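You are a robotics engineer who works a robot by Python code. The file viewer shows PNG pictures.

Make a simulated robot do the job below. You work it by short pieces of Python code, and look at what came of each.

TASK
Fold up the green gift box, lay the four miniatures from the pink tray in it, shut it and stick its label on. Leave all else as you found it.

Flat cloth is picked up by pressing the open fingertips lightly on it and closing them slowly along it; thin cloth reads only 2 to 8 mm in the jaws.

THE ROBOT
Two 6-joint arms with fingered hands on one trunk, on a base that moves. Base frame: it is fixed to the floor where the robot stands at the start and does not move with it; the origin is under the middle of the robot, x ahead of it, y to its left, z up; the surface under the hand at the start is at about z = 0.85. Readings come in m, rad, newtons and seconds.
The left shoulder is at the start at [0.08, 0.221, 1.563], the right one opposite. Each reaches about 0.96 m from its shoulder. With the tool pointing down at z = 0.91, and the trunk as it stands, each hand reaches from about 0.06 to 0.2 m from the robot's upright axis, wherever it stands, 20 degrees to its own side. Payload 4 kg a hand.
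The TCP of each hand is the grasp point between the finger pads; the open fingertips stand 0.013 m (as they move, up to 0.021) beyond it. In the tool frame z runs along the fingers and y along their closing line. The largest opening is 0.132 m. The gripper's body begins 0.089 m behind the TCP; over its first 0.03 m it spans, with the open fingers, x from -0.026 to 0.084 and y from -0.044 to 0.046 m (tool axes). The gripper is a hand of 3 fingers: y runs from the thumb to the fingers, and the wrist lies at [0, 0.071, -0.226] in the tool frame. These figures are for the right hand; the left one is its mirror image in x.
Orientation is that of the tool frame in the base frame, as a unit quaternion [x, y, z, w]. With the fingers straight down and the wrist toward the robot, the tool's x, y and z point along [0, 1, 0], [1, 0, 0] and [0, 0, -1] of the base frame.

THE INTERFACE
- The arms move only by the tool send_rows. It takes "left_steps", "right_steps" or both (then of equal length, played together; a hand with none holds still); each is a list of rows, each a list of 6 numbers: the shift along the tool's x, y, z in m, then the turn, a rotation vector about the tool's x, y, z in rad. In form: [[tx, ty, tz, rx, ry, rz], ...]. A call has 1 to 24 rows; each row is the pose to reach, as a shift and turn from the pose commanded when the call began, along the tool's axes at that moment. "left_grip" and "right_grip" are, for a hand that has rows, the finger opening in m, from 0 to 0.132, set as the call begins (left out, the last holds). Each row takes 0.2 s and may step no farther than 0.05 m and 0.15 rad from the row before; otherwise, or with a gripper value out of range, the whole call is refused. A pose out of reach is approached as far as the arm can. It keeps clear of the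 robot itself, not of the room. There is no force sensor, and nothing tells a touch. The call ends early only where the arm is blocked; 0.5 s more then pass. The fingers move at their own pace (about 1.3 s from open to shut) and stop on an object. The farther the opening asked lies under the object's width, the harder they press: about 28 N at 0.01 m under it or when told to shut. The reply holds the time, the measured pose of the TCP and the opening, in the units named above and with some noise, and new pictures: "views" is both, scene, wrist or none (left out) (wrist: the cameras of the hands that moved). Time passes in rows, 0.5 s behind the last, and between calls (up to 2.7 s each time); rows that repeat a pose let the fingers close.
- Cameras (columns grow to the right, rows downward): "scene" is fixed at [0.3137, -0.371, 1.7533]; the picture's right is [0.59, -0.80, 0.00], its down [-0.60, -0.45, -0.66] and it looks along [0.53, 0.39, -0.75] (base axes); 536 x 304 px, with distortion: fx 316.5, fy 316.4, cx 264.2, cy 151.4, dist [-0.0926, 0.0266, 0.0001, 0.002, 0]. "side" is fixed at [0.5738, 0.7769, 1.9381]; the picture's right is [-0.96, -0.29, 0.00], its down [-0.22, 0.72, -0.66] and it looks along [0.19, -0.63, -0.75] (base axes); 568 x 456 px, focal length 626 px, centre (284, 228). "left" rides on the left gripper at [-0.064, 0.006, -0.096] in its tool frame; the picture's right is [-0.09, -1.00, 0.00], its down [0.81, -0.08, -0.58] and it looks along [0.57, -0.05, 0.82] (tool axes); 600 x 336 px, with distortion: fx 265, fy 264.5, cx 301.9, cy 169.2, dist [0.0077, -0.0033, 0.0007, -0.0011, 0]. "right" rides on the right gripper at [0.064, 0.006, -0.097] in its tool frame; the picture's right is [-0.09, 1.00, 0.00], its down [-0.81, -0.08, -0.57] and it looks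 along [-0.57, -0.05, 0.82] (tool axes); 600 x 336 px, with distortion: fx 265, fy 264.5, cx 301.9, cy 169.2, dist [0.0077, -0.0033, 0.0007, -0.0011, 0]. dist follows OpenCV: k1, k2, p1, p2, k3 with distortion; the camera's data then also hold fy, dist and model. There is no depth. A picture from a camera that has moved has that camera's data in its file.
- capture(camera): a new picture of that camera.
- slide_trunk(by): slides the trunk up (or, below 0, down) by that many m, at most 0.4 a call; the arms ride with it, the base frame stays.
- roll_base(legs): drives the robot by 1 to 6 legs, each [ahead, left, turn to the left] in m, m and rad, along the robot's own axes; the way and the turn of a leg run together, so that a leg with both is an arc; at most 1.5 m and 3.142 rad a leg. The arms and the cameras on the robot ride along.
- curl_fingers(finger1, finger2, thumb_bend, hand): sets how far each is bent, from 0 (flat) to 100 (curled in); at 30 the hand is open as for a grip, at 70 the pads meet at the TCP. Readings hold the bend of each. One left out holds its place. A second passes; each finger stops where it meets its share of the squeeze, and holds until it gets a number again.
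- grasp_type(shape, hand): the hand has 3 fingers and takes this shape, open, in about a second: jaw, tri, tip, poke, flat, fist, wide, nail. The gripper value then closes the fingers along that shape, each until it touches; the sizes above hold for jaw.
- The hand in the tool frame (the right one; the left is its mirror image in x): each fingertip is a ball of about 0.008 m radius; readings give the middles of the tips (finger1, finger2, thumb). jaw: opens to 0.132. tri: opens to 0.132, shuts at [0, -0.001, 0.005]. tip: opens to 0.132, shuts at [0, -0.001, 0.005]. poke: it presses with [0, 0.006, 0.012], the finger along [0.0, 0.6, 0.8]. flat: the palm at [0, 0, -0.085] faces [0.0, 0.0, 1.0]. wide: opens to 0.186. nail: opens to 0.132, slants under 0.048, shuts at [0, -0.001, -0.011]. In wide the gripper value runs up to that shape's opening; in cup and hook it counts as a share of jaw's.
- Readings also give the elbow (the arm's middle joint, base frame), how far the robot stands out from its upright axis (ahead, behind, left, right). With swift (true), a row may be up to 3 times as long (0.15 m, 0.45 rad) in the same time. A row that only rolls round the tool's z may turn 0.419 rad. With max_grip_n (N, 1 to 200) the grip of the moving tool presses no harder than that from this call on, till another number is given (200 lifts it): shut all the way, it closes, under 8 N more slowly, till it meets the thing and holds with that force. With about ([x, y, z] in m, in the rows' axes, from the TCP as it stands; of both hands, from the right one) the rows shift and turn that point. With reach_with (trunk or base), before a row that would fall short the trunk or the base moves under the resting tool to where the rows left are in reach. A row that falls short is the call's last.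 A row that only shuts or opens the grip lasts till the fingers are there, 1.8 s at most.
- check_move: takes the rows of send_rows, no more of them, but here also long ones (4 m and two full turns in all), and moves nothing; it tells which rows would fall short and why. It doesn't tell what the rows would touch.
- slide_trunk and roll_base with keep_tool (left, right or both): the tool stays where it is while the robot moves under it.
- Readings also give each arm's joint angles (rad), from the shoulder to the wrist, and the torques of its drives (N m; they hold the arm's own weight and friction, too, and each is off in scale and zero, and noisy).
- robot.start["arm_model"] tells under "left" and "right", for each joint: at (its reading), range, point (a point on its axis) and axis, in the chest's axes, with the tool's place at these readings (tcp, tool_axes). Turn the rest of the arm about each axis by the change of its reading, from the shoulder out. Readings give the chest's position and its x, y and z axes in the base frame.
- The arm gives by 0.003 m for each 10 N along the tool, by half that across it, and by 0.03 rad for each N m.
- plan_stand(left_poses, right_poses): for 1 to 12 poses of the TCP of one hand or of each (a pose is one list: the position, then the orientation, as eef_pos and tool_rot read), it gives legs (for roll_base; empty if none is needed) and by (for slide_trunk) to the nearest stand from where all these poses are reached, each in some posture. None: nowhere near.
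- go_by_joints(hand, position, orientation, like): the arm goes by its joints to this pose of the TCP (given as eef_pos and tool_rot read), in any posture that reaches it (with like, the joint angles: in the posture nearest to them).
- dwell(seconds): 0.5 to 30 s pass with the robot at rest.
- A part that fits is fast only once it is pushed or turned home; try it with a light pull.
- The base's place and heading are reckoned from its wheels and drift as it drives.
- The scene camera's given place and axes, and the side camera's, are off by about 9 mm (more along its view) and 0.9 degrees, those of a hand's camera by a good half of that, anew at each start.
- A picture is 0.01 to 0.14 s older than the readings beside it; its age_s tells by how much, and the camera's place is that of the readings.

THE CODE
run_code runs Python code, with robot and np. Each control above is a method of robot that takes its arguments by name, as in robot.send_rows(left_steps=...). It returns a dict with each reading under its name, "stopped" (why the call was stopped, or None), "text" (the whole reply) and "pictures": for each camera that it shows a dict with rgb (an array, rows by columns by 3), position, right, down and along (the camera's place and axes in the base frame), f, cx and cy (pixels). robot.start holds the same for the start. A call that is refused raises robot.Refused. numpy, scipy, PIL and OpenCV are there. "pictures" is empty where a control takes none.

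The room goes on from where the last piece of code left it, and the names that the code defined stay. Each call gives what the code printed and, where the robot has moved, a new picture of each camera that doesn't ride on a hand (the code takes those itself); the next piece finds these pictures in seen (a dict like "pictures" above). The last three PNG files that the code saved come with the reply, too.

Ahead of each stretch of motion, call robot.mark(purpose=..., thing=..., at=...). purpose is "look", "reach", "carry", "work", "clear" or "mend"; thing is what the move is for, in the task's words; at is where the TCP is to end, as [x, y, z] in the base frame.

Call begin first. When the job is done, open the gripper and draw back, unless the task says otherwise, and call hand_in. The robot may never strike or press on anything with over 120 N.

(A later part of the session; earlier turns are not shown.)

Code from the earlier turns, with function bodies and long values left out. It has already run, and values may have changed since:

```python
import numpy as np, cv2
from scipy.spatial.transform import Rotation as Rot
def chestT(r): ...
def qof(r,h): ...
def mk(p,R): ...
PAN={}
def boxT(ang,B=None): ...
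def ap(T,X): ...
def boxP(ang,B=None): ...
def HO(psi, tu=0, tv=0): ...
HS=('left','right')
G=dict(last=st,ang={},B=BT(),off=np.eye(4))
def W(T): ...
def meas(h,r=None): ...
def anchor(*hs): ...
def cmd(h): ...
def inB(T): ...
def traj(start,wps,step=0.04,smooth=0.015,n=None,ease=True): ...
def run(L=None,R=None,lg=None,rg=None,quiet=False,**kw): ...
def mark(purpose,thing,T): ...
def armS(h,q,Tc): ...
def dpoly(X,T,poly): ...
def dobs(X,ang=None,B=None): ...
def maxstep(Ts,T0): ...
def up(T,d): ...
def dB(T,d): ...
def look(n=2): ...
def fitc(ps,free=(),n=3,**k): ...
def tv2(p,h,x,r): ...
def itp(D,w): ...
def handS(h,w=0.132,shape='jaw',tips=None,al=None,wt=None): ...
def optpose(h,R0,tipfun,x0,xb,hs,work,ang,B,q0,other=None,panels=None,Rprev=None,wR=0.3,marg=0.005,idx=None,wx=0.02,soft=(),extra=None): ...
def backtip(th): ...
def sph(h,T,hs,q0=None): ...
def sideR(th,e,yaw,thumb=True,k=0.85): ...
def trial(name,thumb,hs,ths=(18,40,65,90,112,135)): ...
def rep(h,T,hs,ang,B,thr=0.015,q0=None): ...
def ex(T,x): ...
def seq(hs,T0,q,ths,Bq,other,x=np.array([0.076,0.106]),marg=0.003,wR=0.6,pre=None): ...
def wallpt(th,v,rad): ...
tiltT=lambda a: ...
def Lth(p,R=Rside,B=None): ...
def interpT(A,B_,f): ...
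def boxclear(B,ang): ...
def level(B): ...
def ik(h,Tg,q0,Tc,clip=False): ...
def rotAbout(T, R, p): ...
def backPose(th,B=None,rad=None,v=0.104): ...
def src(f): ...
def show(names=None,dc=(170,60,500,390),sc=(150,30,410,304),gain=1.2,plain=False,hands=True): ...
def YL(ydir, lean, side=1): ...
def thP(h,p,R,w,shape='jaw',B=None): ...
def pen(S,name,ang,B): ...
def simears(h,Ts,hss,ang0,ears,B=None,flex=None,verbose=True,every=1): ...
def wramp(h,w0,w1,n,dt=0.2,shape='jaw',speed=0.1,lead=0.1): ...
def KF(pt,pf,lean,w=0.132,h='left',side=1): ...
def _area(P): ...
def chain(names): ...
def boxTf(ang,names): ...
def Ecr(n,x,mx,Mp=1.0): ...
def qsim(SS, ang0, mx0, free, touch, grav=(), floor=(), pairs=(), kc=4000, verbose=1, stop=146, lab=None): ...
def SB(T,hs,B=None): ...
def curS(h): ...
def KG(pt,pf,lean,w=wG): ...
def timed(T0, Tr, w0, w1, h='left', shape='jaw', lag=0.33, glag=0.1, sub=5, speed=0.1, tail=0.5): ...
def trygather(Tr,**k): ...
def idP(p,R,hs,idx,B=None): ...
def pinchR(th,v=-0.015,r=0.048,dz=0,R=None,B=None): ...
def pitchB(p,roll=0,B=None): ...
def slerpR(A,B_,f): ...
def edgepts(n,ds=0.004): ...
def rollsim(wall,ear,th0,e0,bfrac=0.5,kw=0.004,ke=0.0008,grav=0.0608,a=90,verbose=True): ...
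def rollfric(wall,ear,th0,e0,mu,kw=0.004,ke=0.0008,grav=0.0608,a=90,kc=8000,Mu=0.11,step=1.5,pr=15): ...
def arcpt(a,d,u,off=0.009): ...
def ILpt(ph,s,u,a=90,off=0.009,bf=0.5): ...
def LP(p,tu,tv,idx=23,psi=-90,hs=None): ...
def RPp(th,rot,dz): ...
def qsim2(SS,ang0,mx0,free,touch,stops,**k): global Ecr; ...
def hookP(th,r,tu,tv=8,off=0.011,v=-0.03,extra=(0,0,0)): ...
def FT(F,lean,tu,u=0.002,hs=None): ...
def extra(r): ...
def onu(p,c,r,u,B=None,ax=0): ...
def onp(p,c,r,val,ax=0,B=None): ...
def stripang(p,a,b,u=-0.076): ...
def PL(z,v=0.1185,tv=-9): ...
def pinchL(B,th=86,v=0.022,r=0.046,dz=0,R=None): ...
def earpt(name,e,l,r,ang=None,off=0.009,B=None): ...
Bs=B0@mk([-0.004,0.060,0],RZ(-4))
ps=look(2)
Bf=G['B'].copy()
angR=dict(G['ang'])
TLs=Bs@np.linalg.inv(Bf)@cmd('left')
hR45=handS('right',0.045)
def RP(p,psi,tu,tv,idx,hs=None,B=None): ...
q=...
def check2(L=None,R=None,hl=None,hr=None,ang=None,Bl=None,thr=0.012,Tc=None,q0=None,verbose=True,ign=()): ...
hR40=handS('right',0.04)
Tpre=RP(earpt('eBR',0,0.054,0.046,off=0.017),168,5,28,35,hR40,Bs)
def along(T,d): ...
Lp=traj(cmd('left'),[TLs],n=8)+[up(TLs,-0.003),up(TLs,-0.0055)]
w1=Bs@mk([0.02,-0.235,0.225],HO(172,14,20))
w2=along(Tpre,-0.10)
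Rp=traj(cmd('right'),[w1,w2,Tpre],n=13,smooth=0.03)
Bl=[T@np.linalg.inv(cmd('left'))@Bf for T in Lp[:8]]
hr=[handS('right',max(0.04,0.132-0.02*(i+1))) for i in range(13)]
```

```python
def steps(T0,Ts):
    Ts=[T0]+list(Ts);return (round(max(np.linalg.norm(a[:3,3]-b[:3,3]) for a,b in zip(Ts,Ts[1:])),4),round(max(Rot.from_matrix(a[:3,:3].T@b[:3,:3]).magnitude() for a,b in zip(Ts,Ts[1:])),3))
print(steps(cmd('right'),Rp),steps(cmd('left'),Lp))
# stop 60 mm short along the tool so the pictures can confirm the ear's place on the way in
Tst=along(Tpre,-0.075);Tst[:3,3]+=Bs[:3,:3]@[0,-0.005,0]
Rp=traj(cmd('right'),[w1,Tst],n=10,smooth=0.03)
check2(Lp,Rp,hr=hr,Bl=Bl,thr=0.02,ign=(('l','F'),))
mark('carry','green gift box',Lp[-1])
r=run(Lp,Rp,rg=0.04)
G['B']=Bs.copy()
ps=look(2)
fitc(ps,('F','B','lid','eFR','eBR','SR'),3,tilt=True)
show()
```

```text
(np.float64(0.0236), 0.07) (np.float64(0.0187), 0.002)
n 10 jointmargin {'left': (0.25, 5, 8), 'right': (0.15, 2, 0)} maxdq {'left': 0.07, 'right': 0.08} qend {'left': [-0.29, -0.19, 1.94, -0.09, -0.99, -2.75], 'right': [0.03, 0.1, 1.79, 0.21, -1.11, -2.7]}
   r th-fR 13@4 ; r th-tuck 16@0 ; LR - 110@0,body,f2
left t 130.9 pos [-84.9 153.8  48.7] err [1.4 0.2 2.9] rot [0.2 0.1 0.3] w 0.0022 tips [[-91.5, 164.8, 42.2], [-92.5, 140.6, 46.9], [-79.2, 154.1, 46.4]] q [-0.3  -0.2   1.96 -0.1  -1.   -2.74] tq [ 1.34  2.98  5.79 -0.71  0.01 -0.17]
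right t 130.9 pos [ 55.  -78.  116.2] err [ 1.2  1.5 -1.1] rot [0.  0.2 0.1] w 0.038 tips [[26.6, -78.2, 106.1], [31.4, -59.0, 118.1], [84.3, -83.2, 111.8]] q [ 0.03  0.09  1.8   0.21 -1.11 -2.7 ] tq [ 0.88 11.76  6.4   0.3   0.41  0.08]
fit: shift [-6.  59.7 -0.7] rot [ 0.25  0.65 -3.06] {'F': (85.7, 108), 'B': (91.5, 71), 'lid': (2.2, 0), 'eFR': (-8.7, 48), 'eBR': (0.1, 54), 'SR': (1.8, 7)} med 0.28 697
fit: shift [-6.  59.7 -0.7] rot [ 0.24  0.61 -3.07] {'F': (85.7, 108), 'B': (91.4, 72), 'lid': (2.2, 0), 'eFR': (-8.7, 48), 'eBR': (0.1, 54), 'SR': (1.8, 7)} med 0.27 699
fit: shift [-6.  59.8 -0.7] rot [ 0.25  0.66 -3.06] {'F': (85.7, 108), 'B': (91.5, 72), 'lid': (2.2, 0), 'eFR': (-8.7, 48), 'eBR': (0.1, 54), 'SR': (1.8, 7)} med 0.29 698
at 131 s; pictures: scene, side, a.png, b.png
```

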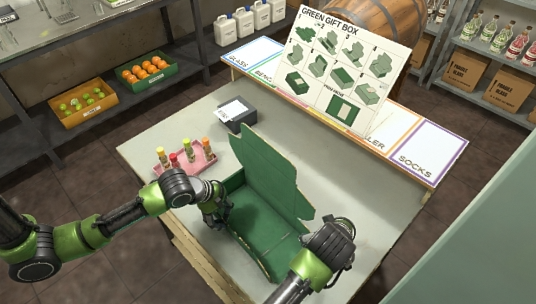

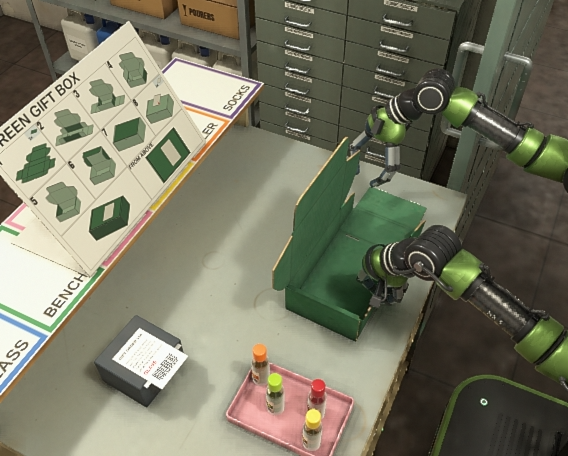

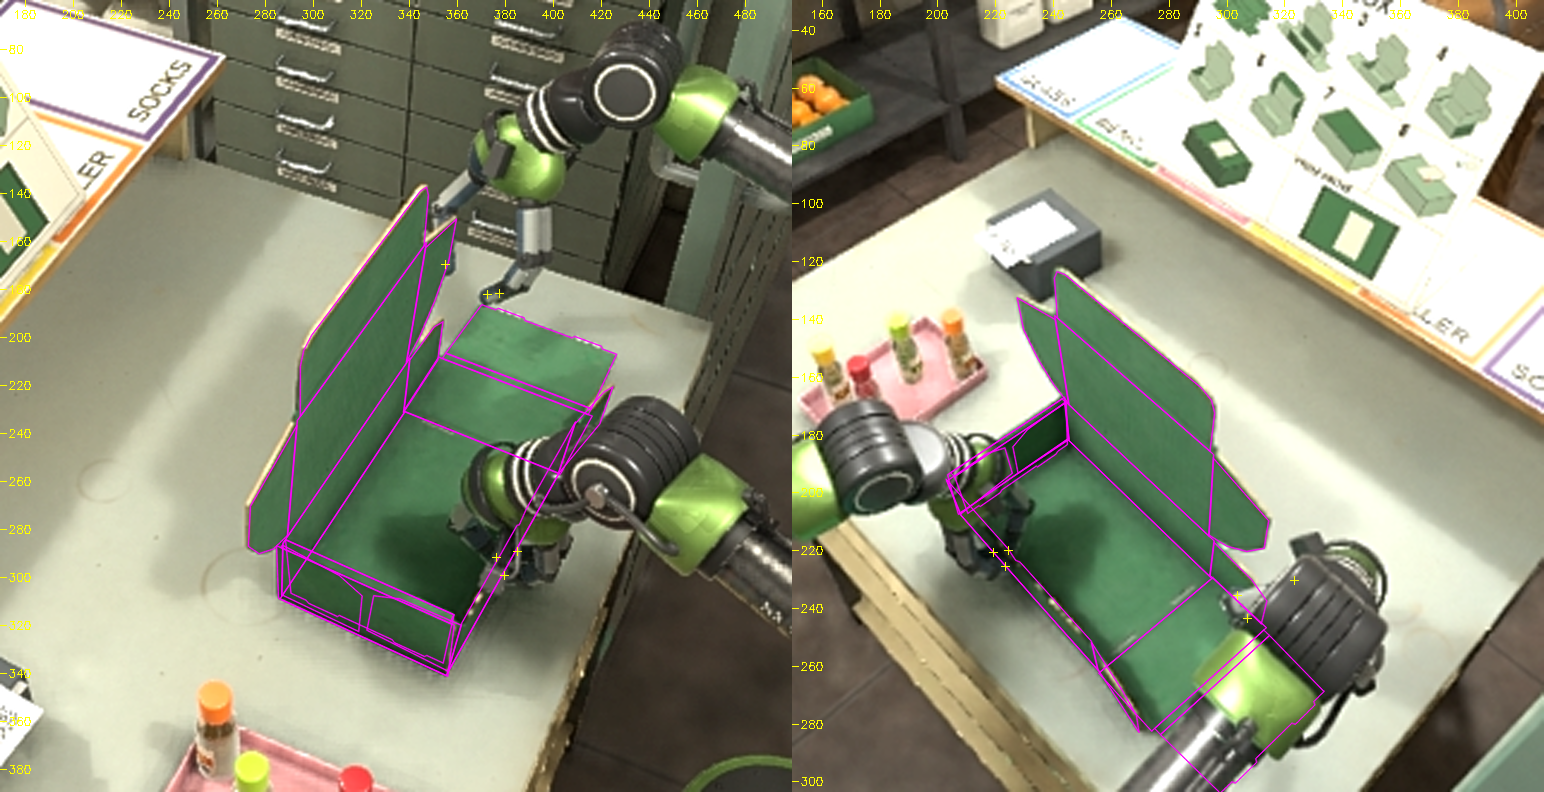

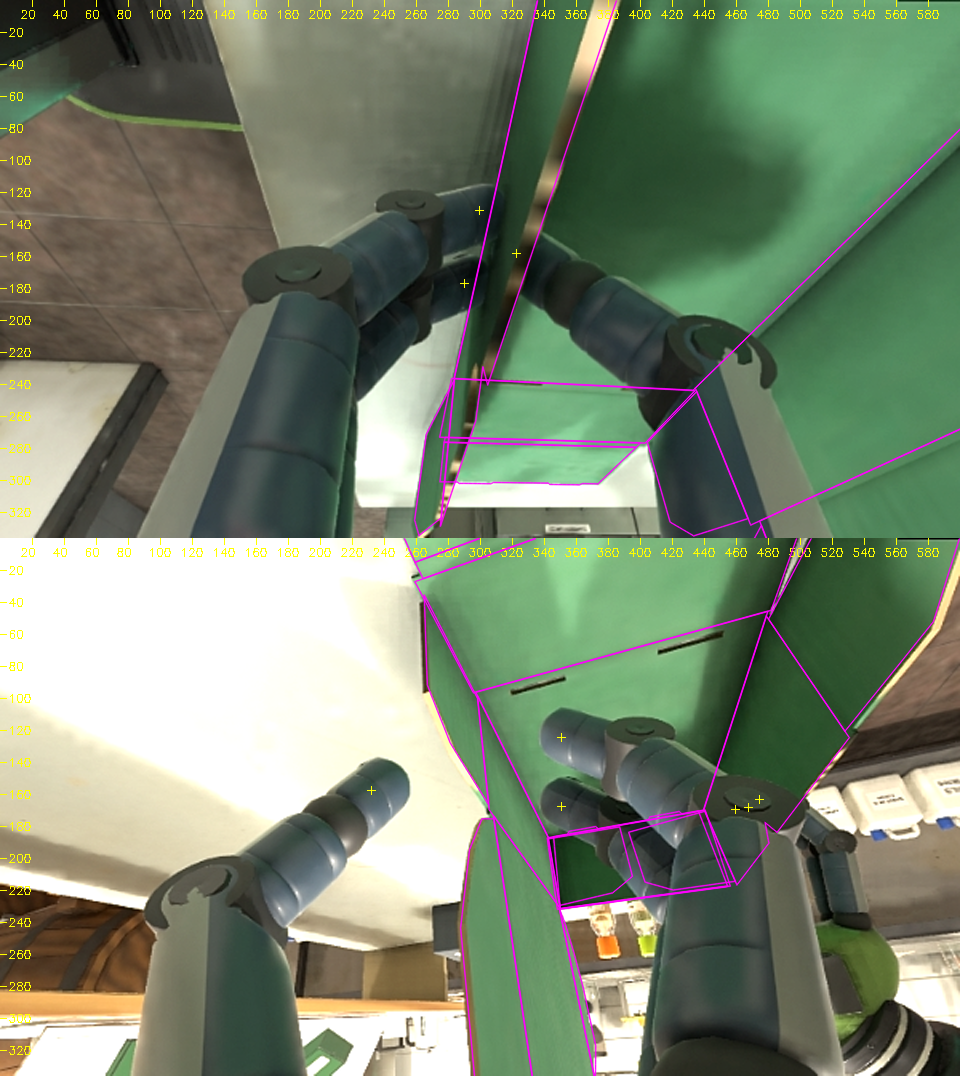

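```python
G['B']=level(G['B']);Bf=G['B'].copy()
fitc(ps,('F','B','lid','eFR','eBR'),2)
Bf=G['B'].copy();angR=dict(G['ang'])
r=G['last'];hRc=handS('right',r['right_width'],tips=r['right_fingertips'])
off=(meas('right')[:3,3]-cmd('right')[:3,3]);print(np.round(off*1000,1))
Tpre=RP(earpt('eBR',0,0.054,0.046,off=0.016),168,5,28,35,hRc)
es=[0,20,40,60,80,100,120,135,150]
arc=[RP(earpt('eBR',e,0.054,0.046),168,np.interp(e,[0,150],[5,12]),np.interp(e,[0,150],[28,18]),35,hRc) for e in es]
R1=traj(cmd('right'),[Tpre],n=4)+arc
A1=[dict(angR)]*4+[dict(angR,eBR=e) for e in es]
print(steps(cmd('right'),R1))
check2(R=R1,ang=A1,thr=0.015,ign=(('l','F'),))
```

```text
fit: shift [-6.1 59.7  0. ] rot [ 0.    0.   -3.22] {'F': (86.4, 107), 'B': (91.3, 72), 'lid': (1.7, 0), 'eFR': (-8.3, 48), 'eBR': (0.0, 52)} med 0.28 687
fit: shift [-6.1 59.7  0. ] rot [ 0.    0.   -3.23] {'F': (86.4, 107), 'B': (91.2, 72), 'lid': (1.8, 0), 'eFR': (-8.3, 49), 'eBR': (0.1, 53)} med 0.29 690
[ 1.5  1.2 -1.1]
(np.float64(0.0258), 0.028)
n 13 jointmargin {'left': (0.25, 5, 12), 'right': (0.31, 5, 0)} maxdq {'left': 0.0, 'right': 0.1} qend {'left': [-0.29, -0.19, 1.94, -0.09, -0.99, -2.75], 'right': [-0.45, 0.03, 1.67, -0.42, -0.9, -2.13]}
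   r th-eBR -1@12 ; r f1-eFR 10@9 ; r th-lid 10@12 ; r f1-F 10@9 ; r th-B 14@12 ; r th-fR 14@12 ; LR - 71@12,th,f2
at 131 s; pictures: none, as the robot has not moved
```

```python
mark('work','green gift box',R1[-1])
r=run(R=R1)
G['ang']['eBR']=145
ps=look(2)
fitc(ps,('F','B','lid','eFR','eBR'),3)
show()
```

```text
right t 134.0 pos [ 14.8 -69.5  44.2] err [ 1.5  0.7 -2. ] rot [0.1 0.1 0.2] w 0.0383 tips [[-12.3, -70.8, 31.1], [-8.1, -49.9, 40.1], [42.3, -75.9, 44.6]] q [-0.45  0.02  1.68 -0.42 -0.9  -2.13] tq [ 0.26 10.52  7.54 -0.28  0.92  0.14]
fit: shift [-5.1 61.5  0. ] rot [ 0.    0.   -2.48] {'F': (84.2, 76), 'B': (90.9, 57), 'lid': (1.9, 0), 'eFR': (-8.1, 41), 'eBR': (149.6, 71)} med 0.31 653
fit: shift [-5.1 61.5  0. ] rot [ 0.    0.   -2.48] {'F': (84.1, 75), 'B': (90.9, 58), 'lid': (1.9, 0), 'eFR': (-8.1, 42), 'eBR': (151.9, 69)} med 0.32 652
fit: shift [-5.1 61.5  0. ] rot [ 0.    0.   -2.49] {'F': (84.1, 75), 'B': (90.9, 58), 'lid': (1.9, 0), 'eFR': (-8.0, 41), 'eBR': (151.7, 70)} med 0.31 651
at 134 s; pictures: scene, side, a.png, b.png
```

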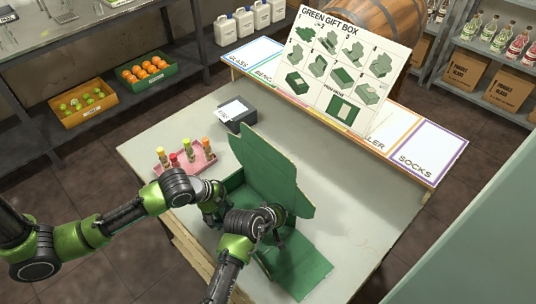

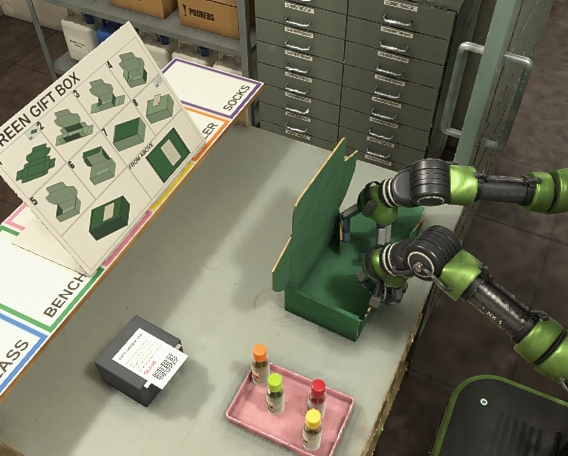

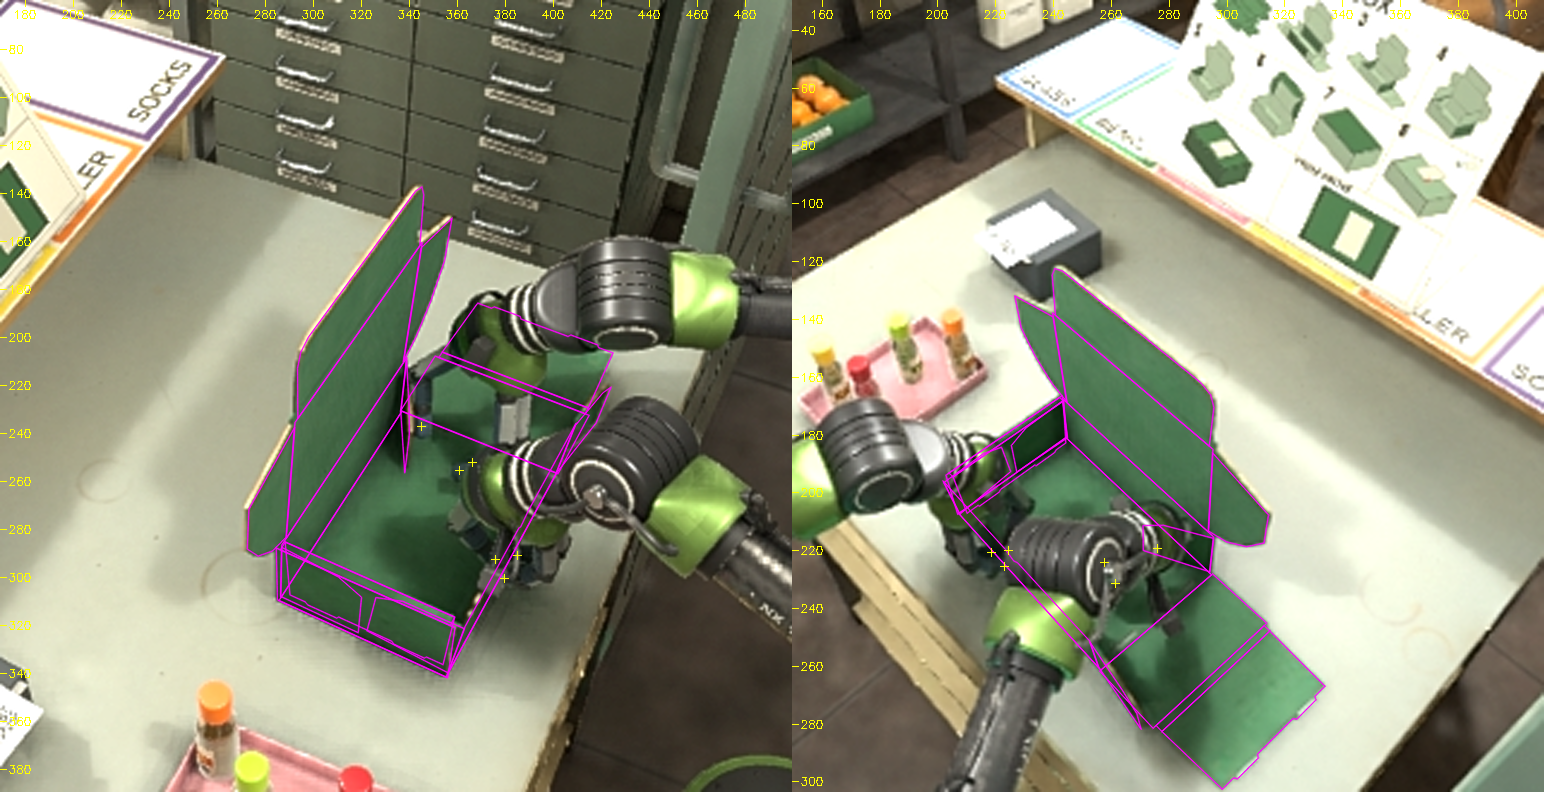

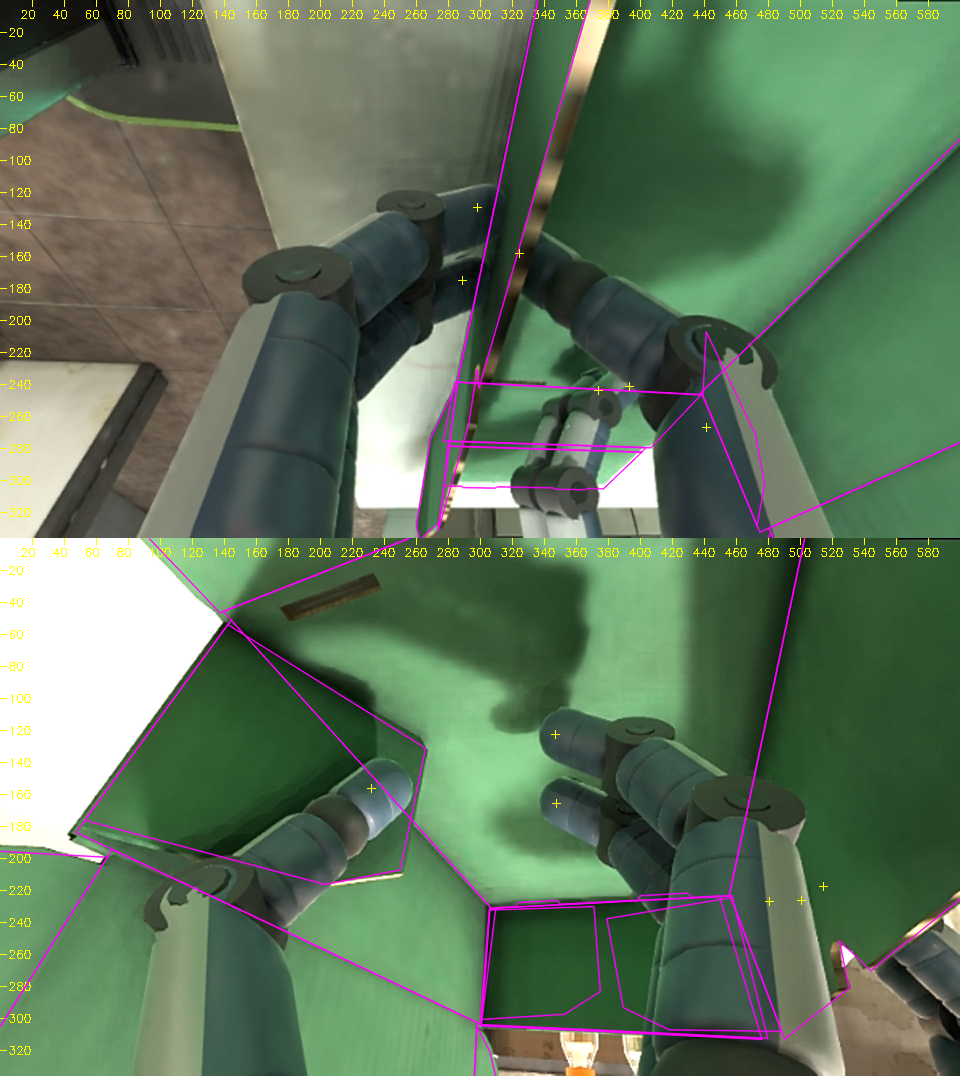

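```python
Bf=G['B'].copy();angR=dict(G['ang']);angR['eBR']=72
e0=angR['eFR']
wp=[RP(earpt('eBR',115,0.054,0.046,off=0.011),168,10,20,35,hRc),
    RP(earpt('eBR',75,0.062,0.046,off=0.016),168,8,21,35,hRc),
    RP([-0.065,-0.212,0.047],168,5,22,23,hRc),
    RP([-0.100,-0.218,0.046],168,5,22,23,hRc),
    RP([-0.116,-0.195,0.046],168,5,22,23,hRc),
    RP(earpt('eFR',e0,0.054,0.045,off=0.013),168,5,22,23,hRc)]
R2=traj(cmd('right'),wp,n=11,smooth=0.012,ease=True)
es=[8,28,48,68,88,106,122,136]
arc=[RP(earpt('eFR',e,0.054,0.045),168,5,np.interp(e,[0,136],[22,22]),23,hRc) for e in es]
A2=[dict(angR)]*11+[dict(angR,eFR=e) for e in es]
for a in A2[:4]: a['eBR']=72
print(steps(cmd('right'),R2+arc))
check2(R=R2[3:]+arc,ang=A2[3:],thr=0.015,ign=(('l','F'),))
check2(R=R2[3:],ang=A2[3:],thr=0.015,ign=(('l','F'),))
for T in R2+arc:
    S=SB(T,hRc);print(np.round(S[[11,23,35],:3]*1000).tolist())
# true ear angles from the knuckles
def needang(T,name,hs,ang,labs,lo,hi):
    S=ap(T,hs[0][:,:3]);m=np.isin(hs[1],labs)
    for e in np.arange(hi,lo,-1):
        d=dpoly(S[m],boxT(dict(ang,**{name:e}),G['B'])[name],PAN[name]['poly'])-hs[0][m,3]
        if d.min()<0: return e
print([needang(T,'eFR',hRc,angR,['f1','f2'],-20,175) for T in arc])
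print([needang(T,'eBR',hRc,angR,['th'],-20,175) for T in arc])
```

```text
(np.float64(0.0253), 0.035)
n 16 jointmargin {'left': (0.26, 5, 15), 'right': (0.21, 5, 4)} maxdq {'left': 0.0, 'right': 0.09} qend {'left': [-0.3, -0.19, 1.94, -0.1, -0.99, -2.74], 'right': [-0.32, -0.04, 1.77, -0.14, -0.97, -2.37]}
   r th-eBR -9@13 ; r f2-eFR -6@15 ; r f1-eFR 5@15 ; r f1-F 8@15 ; LR - 94@15,f2,f2
n 8 jointmargin {'left': (0.26, 5, 7), 'right': (0.21, 5, 4)} maxdq {'left': 0.0, 'right': 0.09} qend {'left': [-0.3, -0.19, 1.94, -0.1, -0.99, -2.74], 'right': [-0.12, -0.26, 1.97, 0.03, -0.93, -2.6]}
   r f2-eFR 4@7 ; r f1-eFR 7@7 ; r th-eBR 13@0 ; LR - 142@0,f2,f2
[[-23.0, -86.0, 34.0], [-18.0, -64.0, 43.0], [34.0, -91.0, 46.0]]
[[-32.0, -110.0, 35.0], [-28.0, -88.0, 45.0], [25.0, -114.0, 46.0]]
[[-35.0, -135.0, 36.0], [-31.0, -113.0, 46.0], [22.0, -139.0, 46.0]]
[[-41.0, -159.0, 37.0], [-36.0, -138.0, 47.0], [17.0, -163.0, 46.0]]
[[-50.0, -183.0, 37.0], [-45.0, -162.0, 47.0], [8.0, -187.0, 45.0]]
[[-59.0, -207.0, 37.0], [-55.0, -186.0, 47.0], [-1.0, -210.0, 44.0]]
[[-72.0, -229.0, 37.0], [-67.0, -208.0, 47.0], [-14.0, -232.0, 43.0]]
[[-95.0, -236.0, 36.0], [-91.0, -215.0, 46.0], [-37.0, -239.0, 43.0]]
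[[-114.0, -222.0, 36.0], [-110.0, -201.0, 46.0], [-56.0, -225.0, 42.0]]
[[-113.0, -202.0, 34.0], [-108.0, -181.0, 45.0], [-55.0, -205.0, 41.0]]
[[-108.0, -192.0, 33.0], [-103.0, -171.0, 44.0], [-50.0, -195.0, 40.0]]
[[-89.0, -195.0, 35.0], [-85.0, -174.0, 46.0], [-31.0, -198.0, 42.0]]
[[-70.0, -192.0, 37.0], [-66.0, -171.0, 48.0], [-13.0, -195.0, 44.0]]
[[-54.0, -183.0, 39.0], [-49.0, -162.0, 49.0], [4.0, -186.0, 46.0]]
[[-41.0, -169.0, 40.0], [-37.0, -148.0, 51.0], [17.0, -172.0, 47.0]]
[[-34.0, -151.0, 41.0], [-30.0, -130.0, 51.0], [24.0, -154.0, 48.0]]
[[-34.0, -134.0, 41.0], [-29.0, -113.0, 51.0], [24.0, -137.0, 48.0]]
[[-38.0, -119.0, 41.0], [-33.0, -98.0, 51.0], [20.0, -122.0, 47.0]]
[[-44.0, -108.0, 40.0], [-39.0, -86.0, 50.0], [14.0, -110.0, 47.0]]
[np.int64(7), np.int64(27), np.int64(47), np.int64(67), np.int64(88), np.int64(105), np.int64(126), np.int64(144)]
[None, None, None, np.int64(54), np.int64(65), np.int64(80), np.int64(95), np.int64(105)]
at 134 s; pictures: none, as the robot has not moved
```

```python
es=[8,28,48,68,88,106,124,139]
arc=[RP(earpt('eFR',e,0.054,0.045),168,5,22,23,hRc) for e in es]
mark('work','green gift box',arc[-1])
r=run(R=R2+arc)
G['ang'].update(eFR=146,eBR=108)
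ps=look(2)
fitc(ps,('F','B','lid','eFR','eBR'),3)
show()
```

```text
right t 138.5 pos [ -15.6 -101.4   48.3] err [ 1.6  1.6 -1.9] rot [ 0.2 -0.1  0.1] w 0.0387 tips [[-43.9, -103.2, 38.5], [-38.8, -83.5, 48.5], [13.0, -106.4, 45.1]] q [-0.33 -0.04  1.78 -0.15 -0.96 -2.35] tq [-0.78  8.35  6.73  0.45  0.31  0.17]
fit: shift [-4.2 64.3  0. ] rot [ 0.    0.   -0.18] {'F': (85.0, 62), 'B': (91.3, 64), 'lid': (2.2, 0), 'eFR': (155.5, 31), 'eBR': (108.0, 53)} med 0.29 675
fit: shift [-4.1 64.3  0. ] rot [ 0.    0.   -0.16] {'F': (85.0, 62), 'B': (91.5, 65), 'lid': (2.0, 0), 'eFR': (162.6, 35), 'eBR': (107.8, 53)} med 0.3 680
fit: shift [-4.1 64.3  0. ] rot [ 0.    0.   -0.16] {'F': (85.0, 62), 'B': (91.5, 65), 'lid': (2.0, 0), 'eFR': (162.6, 33), 'eBR': (107.6, 53)} med 0.31 678
at 139 s; pictures: scene, side, a.png, b.png
```

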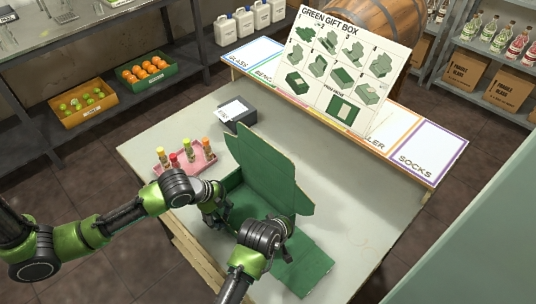

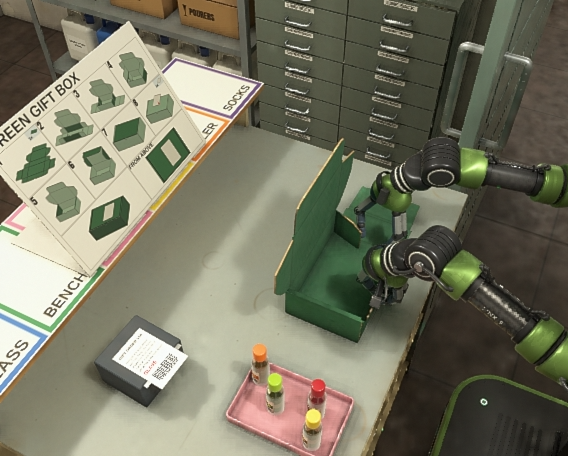

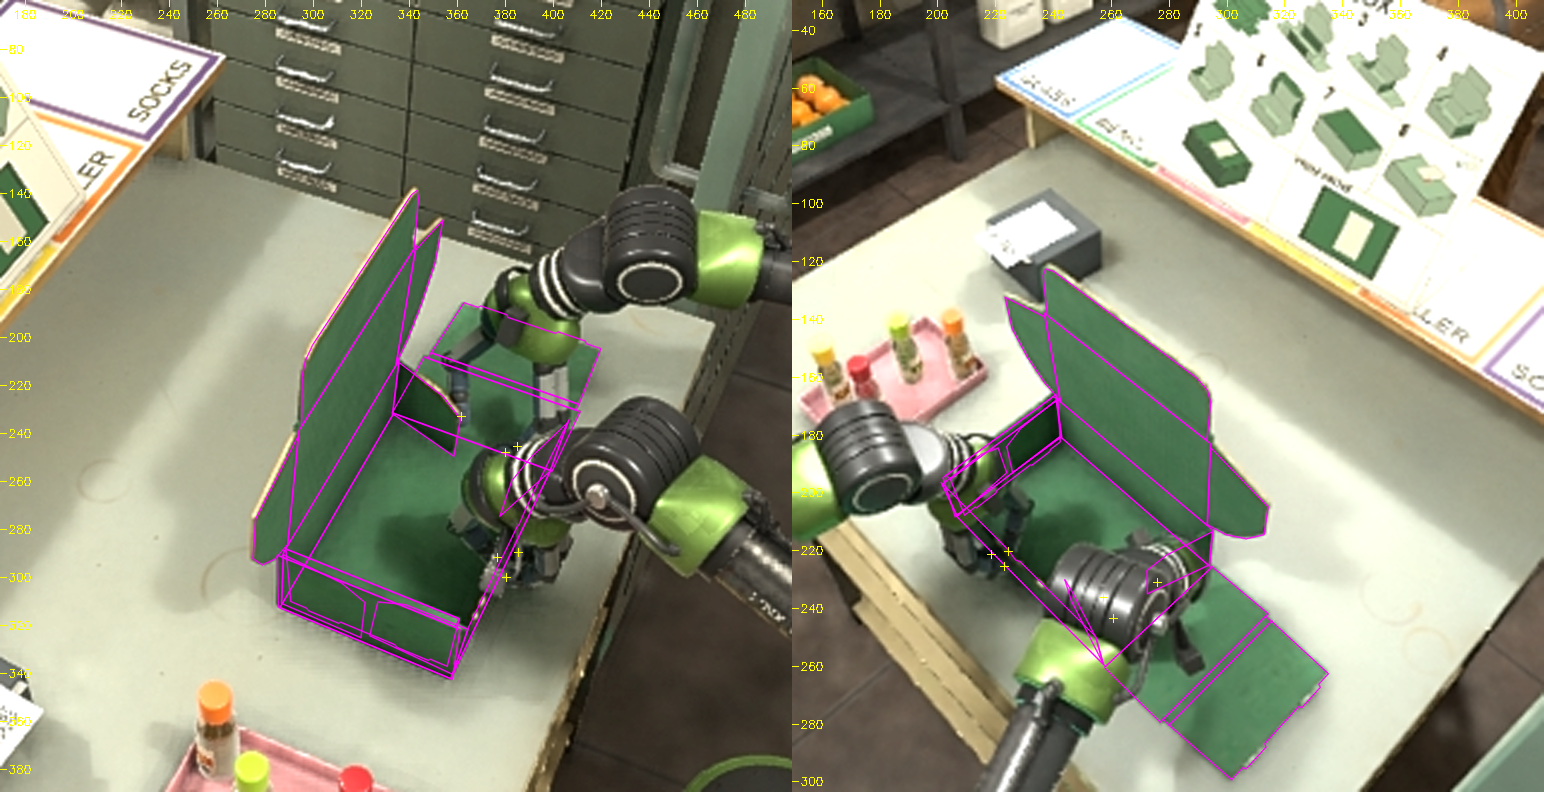

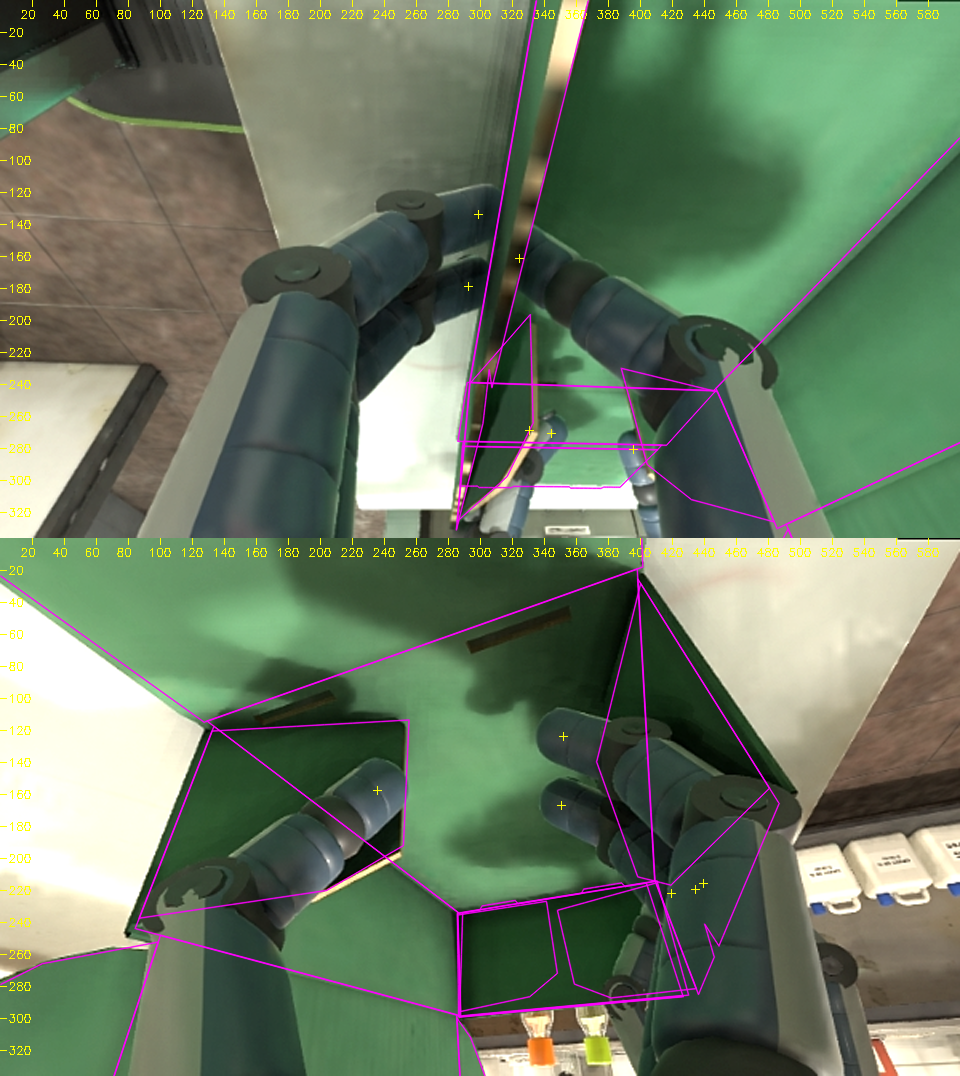

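```python
import linecache
ks=sorted([k for k in linecache.cache if k.startswith('code')],key=lambda s:int(s[4:]))
print(ks[-5:],len(ks))
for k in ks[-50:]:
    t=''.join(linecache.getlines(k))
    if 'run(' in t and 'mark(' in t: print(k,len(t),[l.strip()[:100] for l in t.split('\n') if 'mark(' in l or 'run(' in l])
```

```text
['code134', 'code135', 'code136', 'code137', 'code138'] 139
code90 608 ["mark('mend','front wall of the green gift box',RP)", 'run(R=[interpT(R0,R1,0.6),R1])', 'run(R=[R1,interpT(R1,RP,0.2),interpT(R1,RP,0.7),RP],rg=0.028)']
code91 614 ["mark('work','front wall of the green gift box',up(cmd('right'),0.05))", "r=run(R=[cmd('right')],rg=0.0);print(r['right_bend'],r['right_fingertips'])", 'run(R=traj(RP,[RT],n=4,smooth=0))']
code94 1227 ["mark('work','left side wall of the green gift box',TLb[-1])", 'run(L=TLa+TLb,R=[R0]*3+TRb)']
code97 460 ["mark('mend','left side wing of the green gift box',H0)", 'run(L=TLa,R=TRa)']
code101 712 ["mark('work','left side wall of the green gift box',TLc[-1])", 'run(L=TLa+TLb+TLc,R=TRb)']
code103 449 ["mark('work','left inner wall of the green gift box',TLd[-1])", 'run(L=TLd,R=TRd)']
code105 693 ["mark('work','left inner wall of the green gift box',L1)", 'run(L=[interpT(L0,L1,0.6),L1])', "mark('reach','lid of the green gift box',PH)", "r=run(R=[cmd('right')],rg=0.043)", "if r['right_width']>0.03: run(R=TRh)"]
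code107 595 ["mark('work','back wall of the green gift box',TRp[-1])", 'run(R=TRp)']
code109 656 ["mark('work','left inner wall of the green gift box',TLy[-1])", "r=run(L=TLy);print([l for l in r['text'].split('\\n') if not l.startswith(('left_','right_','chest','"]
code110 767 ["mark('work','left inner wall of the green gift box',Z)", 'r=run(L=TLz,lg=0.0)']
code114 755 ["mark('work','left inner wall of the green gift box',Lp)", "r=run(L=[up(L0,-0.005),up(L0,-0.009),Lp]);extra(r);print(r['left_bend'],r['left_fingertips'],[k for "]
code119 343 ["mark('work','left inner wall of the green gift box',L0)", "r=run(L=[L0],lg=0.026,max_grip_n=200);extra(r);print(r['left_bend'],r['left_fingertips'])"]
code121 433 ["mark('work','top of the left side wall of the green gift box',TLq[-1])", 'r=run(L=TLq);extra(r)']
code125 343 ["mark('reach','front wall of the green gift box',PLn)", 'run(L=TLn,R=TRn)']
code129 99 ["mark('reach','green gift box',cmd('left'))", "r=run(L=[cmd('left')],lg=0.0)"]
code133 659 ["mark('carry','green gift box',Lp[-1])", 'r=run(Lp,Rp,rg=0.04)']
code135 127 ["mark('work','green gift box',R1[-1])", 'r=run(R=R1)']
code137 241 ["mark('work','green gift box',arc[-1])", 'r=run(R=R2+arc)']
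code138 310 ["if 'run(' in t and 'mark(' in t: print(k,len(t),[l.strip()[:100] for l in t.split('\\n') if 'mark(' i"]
at 139 s; pictures: none, as the robot has not moved
```

```python
Bf=G['B'].copy();Bi=np.linalg.inv(Bf);angR=dict(G['ang']);angR.update(eFR=78,eBR=72,SR=0)
for a in(60,70,80,88):
    P=boxP({**angR,'SR':a},np.eye(4))['IR'];X=np.linspace(P[1],P[2],30)
    Tf=boxT(angR,np.eye(4))['fR'];print(a,round(dpoly(X,Tf,PAN['fR']['poly']).min()*1000,1),[round(dpoly(X,boxT({**angR,'B':b},np.eye(4))['fR'],PAN['fR']['poly']).min()*1000,1) for b in(89,87,85)])
T0=cmd('right');Rr=inB(T0)[:3,:3]
Pk=RP([0.0885-0.0105,-0.122,0.155],162,5,22,28,hRc)
wp=[dB(T0,(0.002,-0.024,0.016)),dB(T0,(0.006,-0.026,0.046)),dB(Pk,(-0.022,-0.006,-0.004)),Pk]
R3=traj(T0,wp,n=7,smooth=0.01)
Pb=RP([0.045,-0.150,0.160],150,7,26,28,hRc)
R3+=[interpT(Pk,Pb,0.35),Pb]
print(steps(T0,R3))
for T in R3: print(np.round(SB(T,hRc)[[11,23,35,28],:3]*1000).tolist())
check2(R=R3[2:],ang=angR,thr=0.012,ign=(('l','F'),))
```

```text
60 23.4 [np.float64(24.0), np.float64(25.1), np.float64(26.6)]
70 -1.0 [np.float64(4.7), np.float64(8.7), np.float64(12.6)]
80 -1.0 [np.float64(3.1), np.float64(6.3), np.float64(9.5)]
88 -1.0 [np.float64(2.8), np.float64(5.8), np.float64(8.8)]
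(np.float64(0.0215), 0.15)
[[-50.0, -115.0, 46.0], [-45.0, -94.0, 56.0], [8.0, -121.0, 53.0], [25.0, -144.0, 96.0]]
[[-48.0, -129.0, 61.0], [-43.0, -108.0, 71.0], [9.0, -134.0, 68.0], [27.0, -157.0, 111.0]]
[[-44.0, -130.0, 81.0], [-39.0, -109.0, 91.0], [13.0, -135.0, 87.0], [31.0, -159.0, 131.0]]
[[-35.0, -117.0, 93.0], [-28.0, -96.0, 104.0], [23.0, -123.0, 99.0], [41.0, -147.0, 142.0]]
[[-23.0, -101.0, 101.0], [-16.0, -81.0, 111.0], [35.0, -109.0, 106.0], [52.0, -134.0, 148.0]]
[[-6.0, -91.0, 107.0], [1.0, -71.0, 117.0], [52.0, -100.0, 111.0], [69.0, -125.0, 153.0]]
[[3.0, -89.0, 108.0], [10.0, -68.0, 118.0], [60.0, -97.0, 113.0], [78.0, -122.0, 155.0]]
[[-7.0, -92.0, 113.0], [2.0, -72.0, 123.0], [50.0, -105.0, 116.0], [67.0, -132.0, 157.0]]
[[-24.0, -98.0, 121.0], [-12.0, -80.0, 132.0], [31.0, -118.0, 121.0], [45.0, -150.0, 160.0]]
n 7 jointmargin {'left': (0.25, 5, 0), 'right': (0.56, 5, 0)} maxdq {'left': 0.0, 'right': 0.13} qend {'left': [-0.3, -0.19, 1.94, -0.1, -0.99, -2.75], 'right': [-0.31, 0.08, 1.88, -0.2, -1.29, -2.12]}
   r th-fR -10@4 ; r th-lid -8@4 ; r f1-eFR -4@0 ; r body-fR 0@4 ; r body-lid 10@4 ; LR - 98@3,th,f2
at 139 s; pictures: none, as the robot has not moved
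```

```python
Pb=RP([0.040,-0.152,0.160],148,7,26,28,hRc)
R3=traj(T0,wp,n=7,smooth=0.01)+[Pk]+[interpT(Pk,Pb,0.48),Pb]
print(steps(T0,R3))
mark('work','lid of the green gift box',Pk)
r=run(R=R3)
G['ang'].update(eFR=78,eBR=72,B=87)
ps=look(2)
fitc(ps,('F','B','lid','eFR','eBR'),3)
show()
```

```text
(np.float64(0.0204), 0.137)
right t 141.8 pos [   3.2 -104.6  126.1] err [ 2.4  1.3 -3.1] rot [ 0.  -0.3  0.1] w 0.0403 tips [[-25.7, -96.3, 120.1], [-14.1, -78.5, 131.2], [28.2, -118.0, 119.1]] q [-0.32  0.06  1.9  -0.22 -1.31 -2.08] tq [-0.5   9.88  7.02 -0.22  0.56  0.13]
fit: shift [-4.5 64.7  0. ] rot [ 0.    0.   -0.13] {'F': (85.8, 89), 'B': (86.0, 57), 'lid': (-0.5, 0), 'eFR': (81.3, 45), 'eBR': (73.8, 67)} med 0.33 700
fit: shift [-4.5 64.7  0. ] rot [ 0.    0.   -0.14] {'F': (85.8, 89), 'B': (86.0, 57), 'lid': (-0.6, 0), 'eFR': (81.3, 45), 'eBR': (73.8, 66)} med 0.32 698
fit: shift [-4.5 64.8  0. ] rot [ 0.    0.   -0.14] {'F': (85.8, 89), 'B': (86.0, 57), 'lid': (-0.6, 0), 'eFR': (81.3, 45), 'eBR': (73.8, 66)} med 0.33 699
at 142 s; pictures: scene, side, a.png, b.png
```

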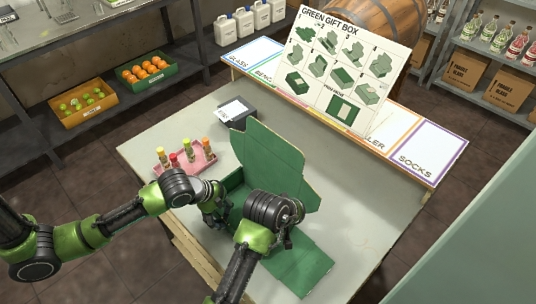

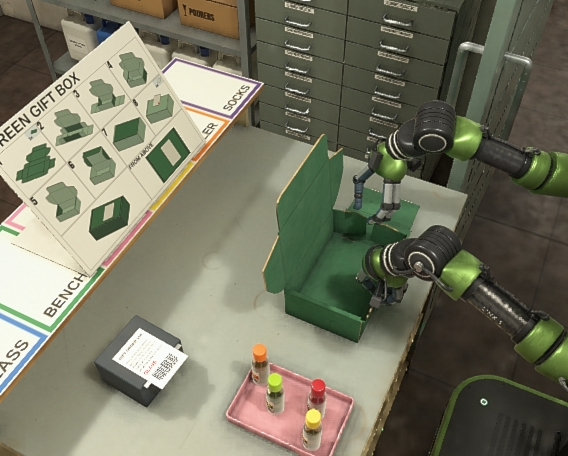

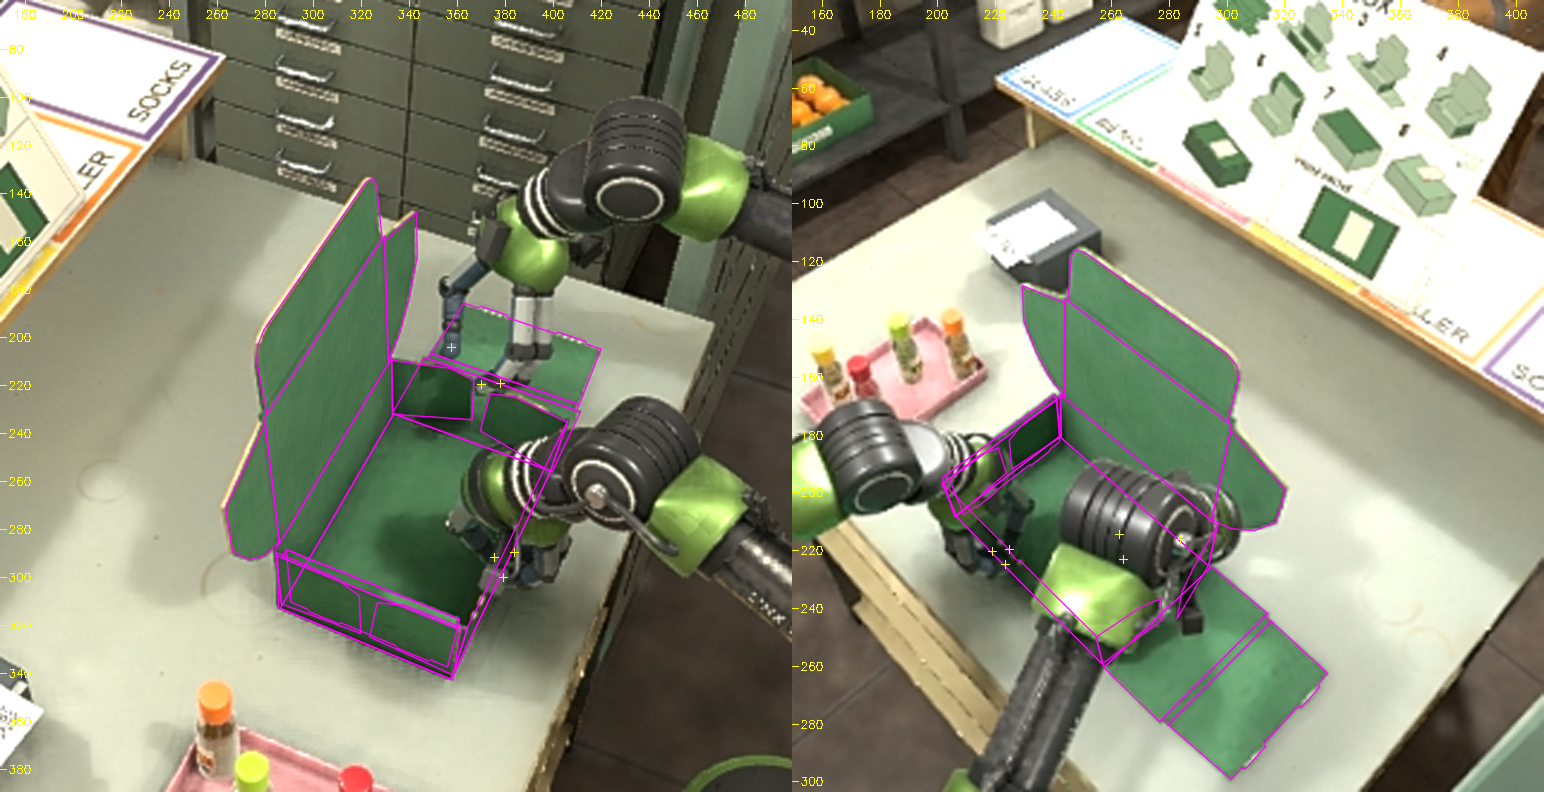

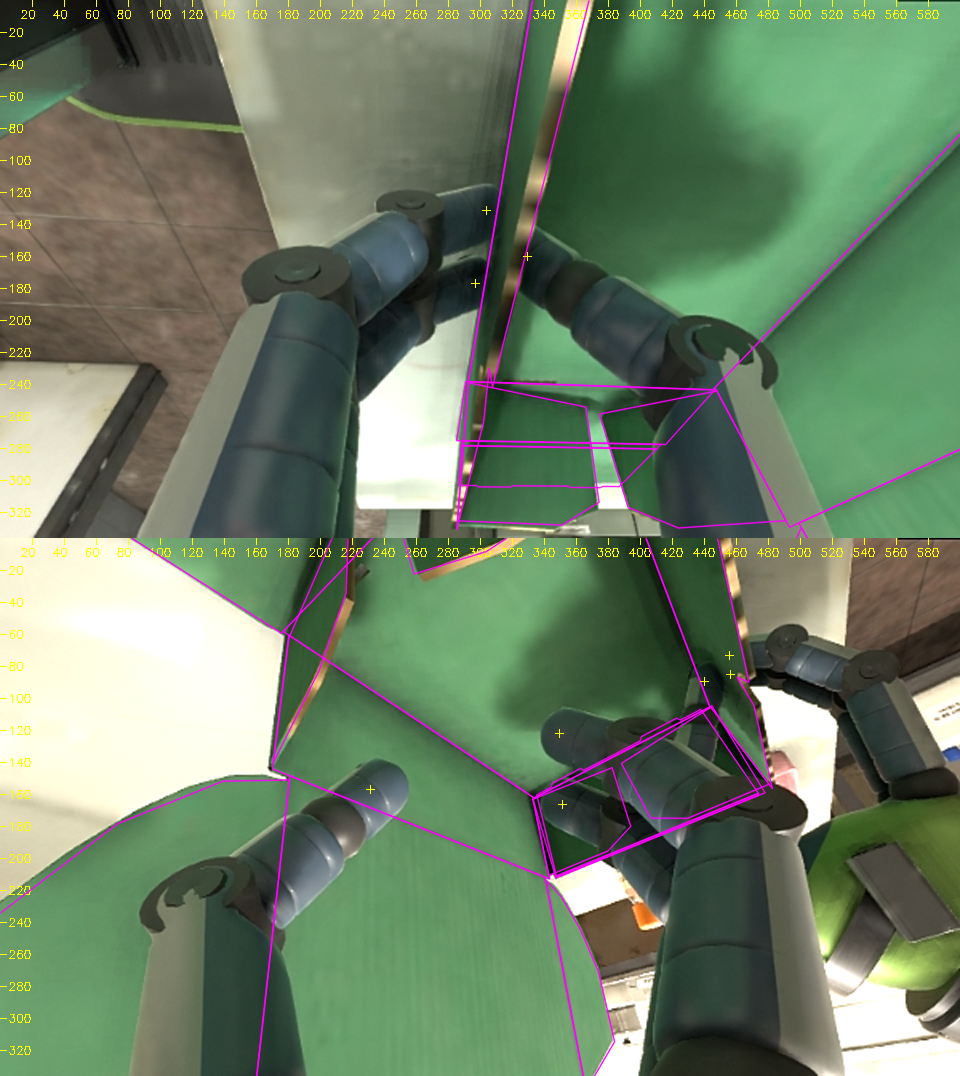

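```python
Bf=G['B'].copy();Bi=np.linalg.inv(Bf);angR=dict(G['ang']);angR['SR']=0
anchor('right')
hR=handS('right',0.06)
def RW(p,tu,tv,idx=35,psi=90,hs=None,B=None): return idP(p,HO(psi,tu,tv),hs or hR,idx,Bf if B is None else B)
mir=lambda p:np.array(p,float)*[1,-1,1]
Lm=meas('left');Lc=cmd('left');print(np.round((Lm-Lc)[:3,3]*1000,1))
def Lt(p): return pitchB(p)@Bi@Lm
for p in(0,9,17): rep('left',Lt(p),handS('left',0.002),angR,pitchB(p),thr=0.0)
Bt=pitchB(17)
for tu,tv in((14,45),(18,45),(14,40)):
    H0=RW((-0.102,-0.260,0.013),tu,tv);H1=RW((-0.040,-0.259,0.0135),tu,tv)
    for T in(H0,H1): rep('right',T,hR,angR,Bt,thr=0.025)
print(boxclear(Bt,angR))
```

```text
[2.2 1.4 2.4]
  q [-0.3  -0.18  1.94 -0.1  -1.   -2.74] m 0.26 e 0.0 f2-F -1; f1-table 33;
  q [-0.26 -0.06  1.92 -0.03 -1.25 -2.79] m 0.21 e 0.0 f2-F -1;
  q [-0.23  0.07  1.85  0.01 -1.45 -2.81] m 0.19 e 0.0 f2-F -1;
  q [ 0.17 -0.2   1.91  0.1  -1.53 -1.56] m 0.47 e 0.0 th-table 5; f2-SR 19; f2-TR 22; f2-IR 22; wrist-door 22;
  q [ 0.14 -0.04  1.75  0.09 -1.54 -1.53] m 0.47 e 0.0 th-IR 1; th-table 5; f1-TR 14; f1-SR 14; wrist-door 23;
  q [ 0.16 -0.24  1.93  0.1  -1.47 -1.51] m 0.54 e 0.0 th-table 5; f2-SR 20; f2-IR 22; f2-TR 22; wrist-door 27;
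  q [ 0.13 -0.08  1.78  0.09 -1.47 -1.48] m 0.53 e 0.0 th-IR 2; th-table 5; f1-TR 13; f1-SR 13; wrist-door 26;
  q [ 0.1  -0.21  1.93  0.   -1.54 -1.5 ] m 0.47 e 0.0 th-table 5; f2-SR 15; f2-TR 18; f2-IR 19; wrist-door 43;
  q [ 0.08 -0.04  1.77 -0.   -1.54 -1.49] m 0.46 e 0.0 th-IR -1; th-table 6; f1-SR 9; f1-TR 9; wrist-door 44;
{'table': 1}
at 142 s; pictures: none, as the robot has not moved
```

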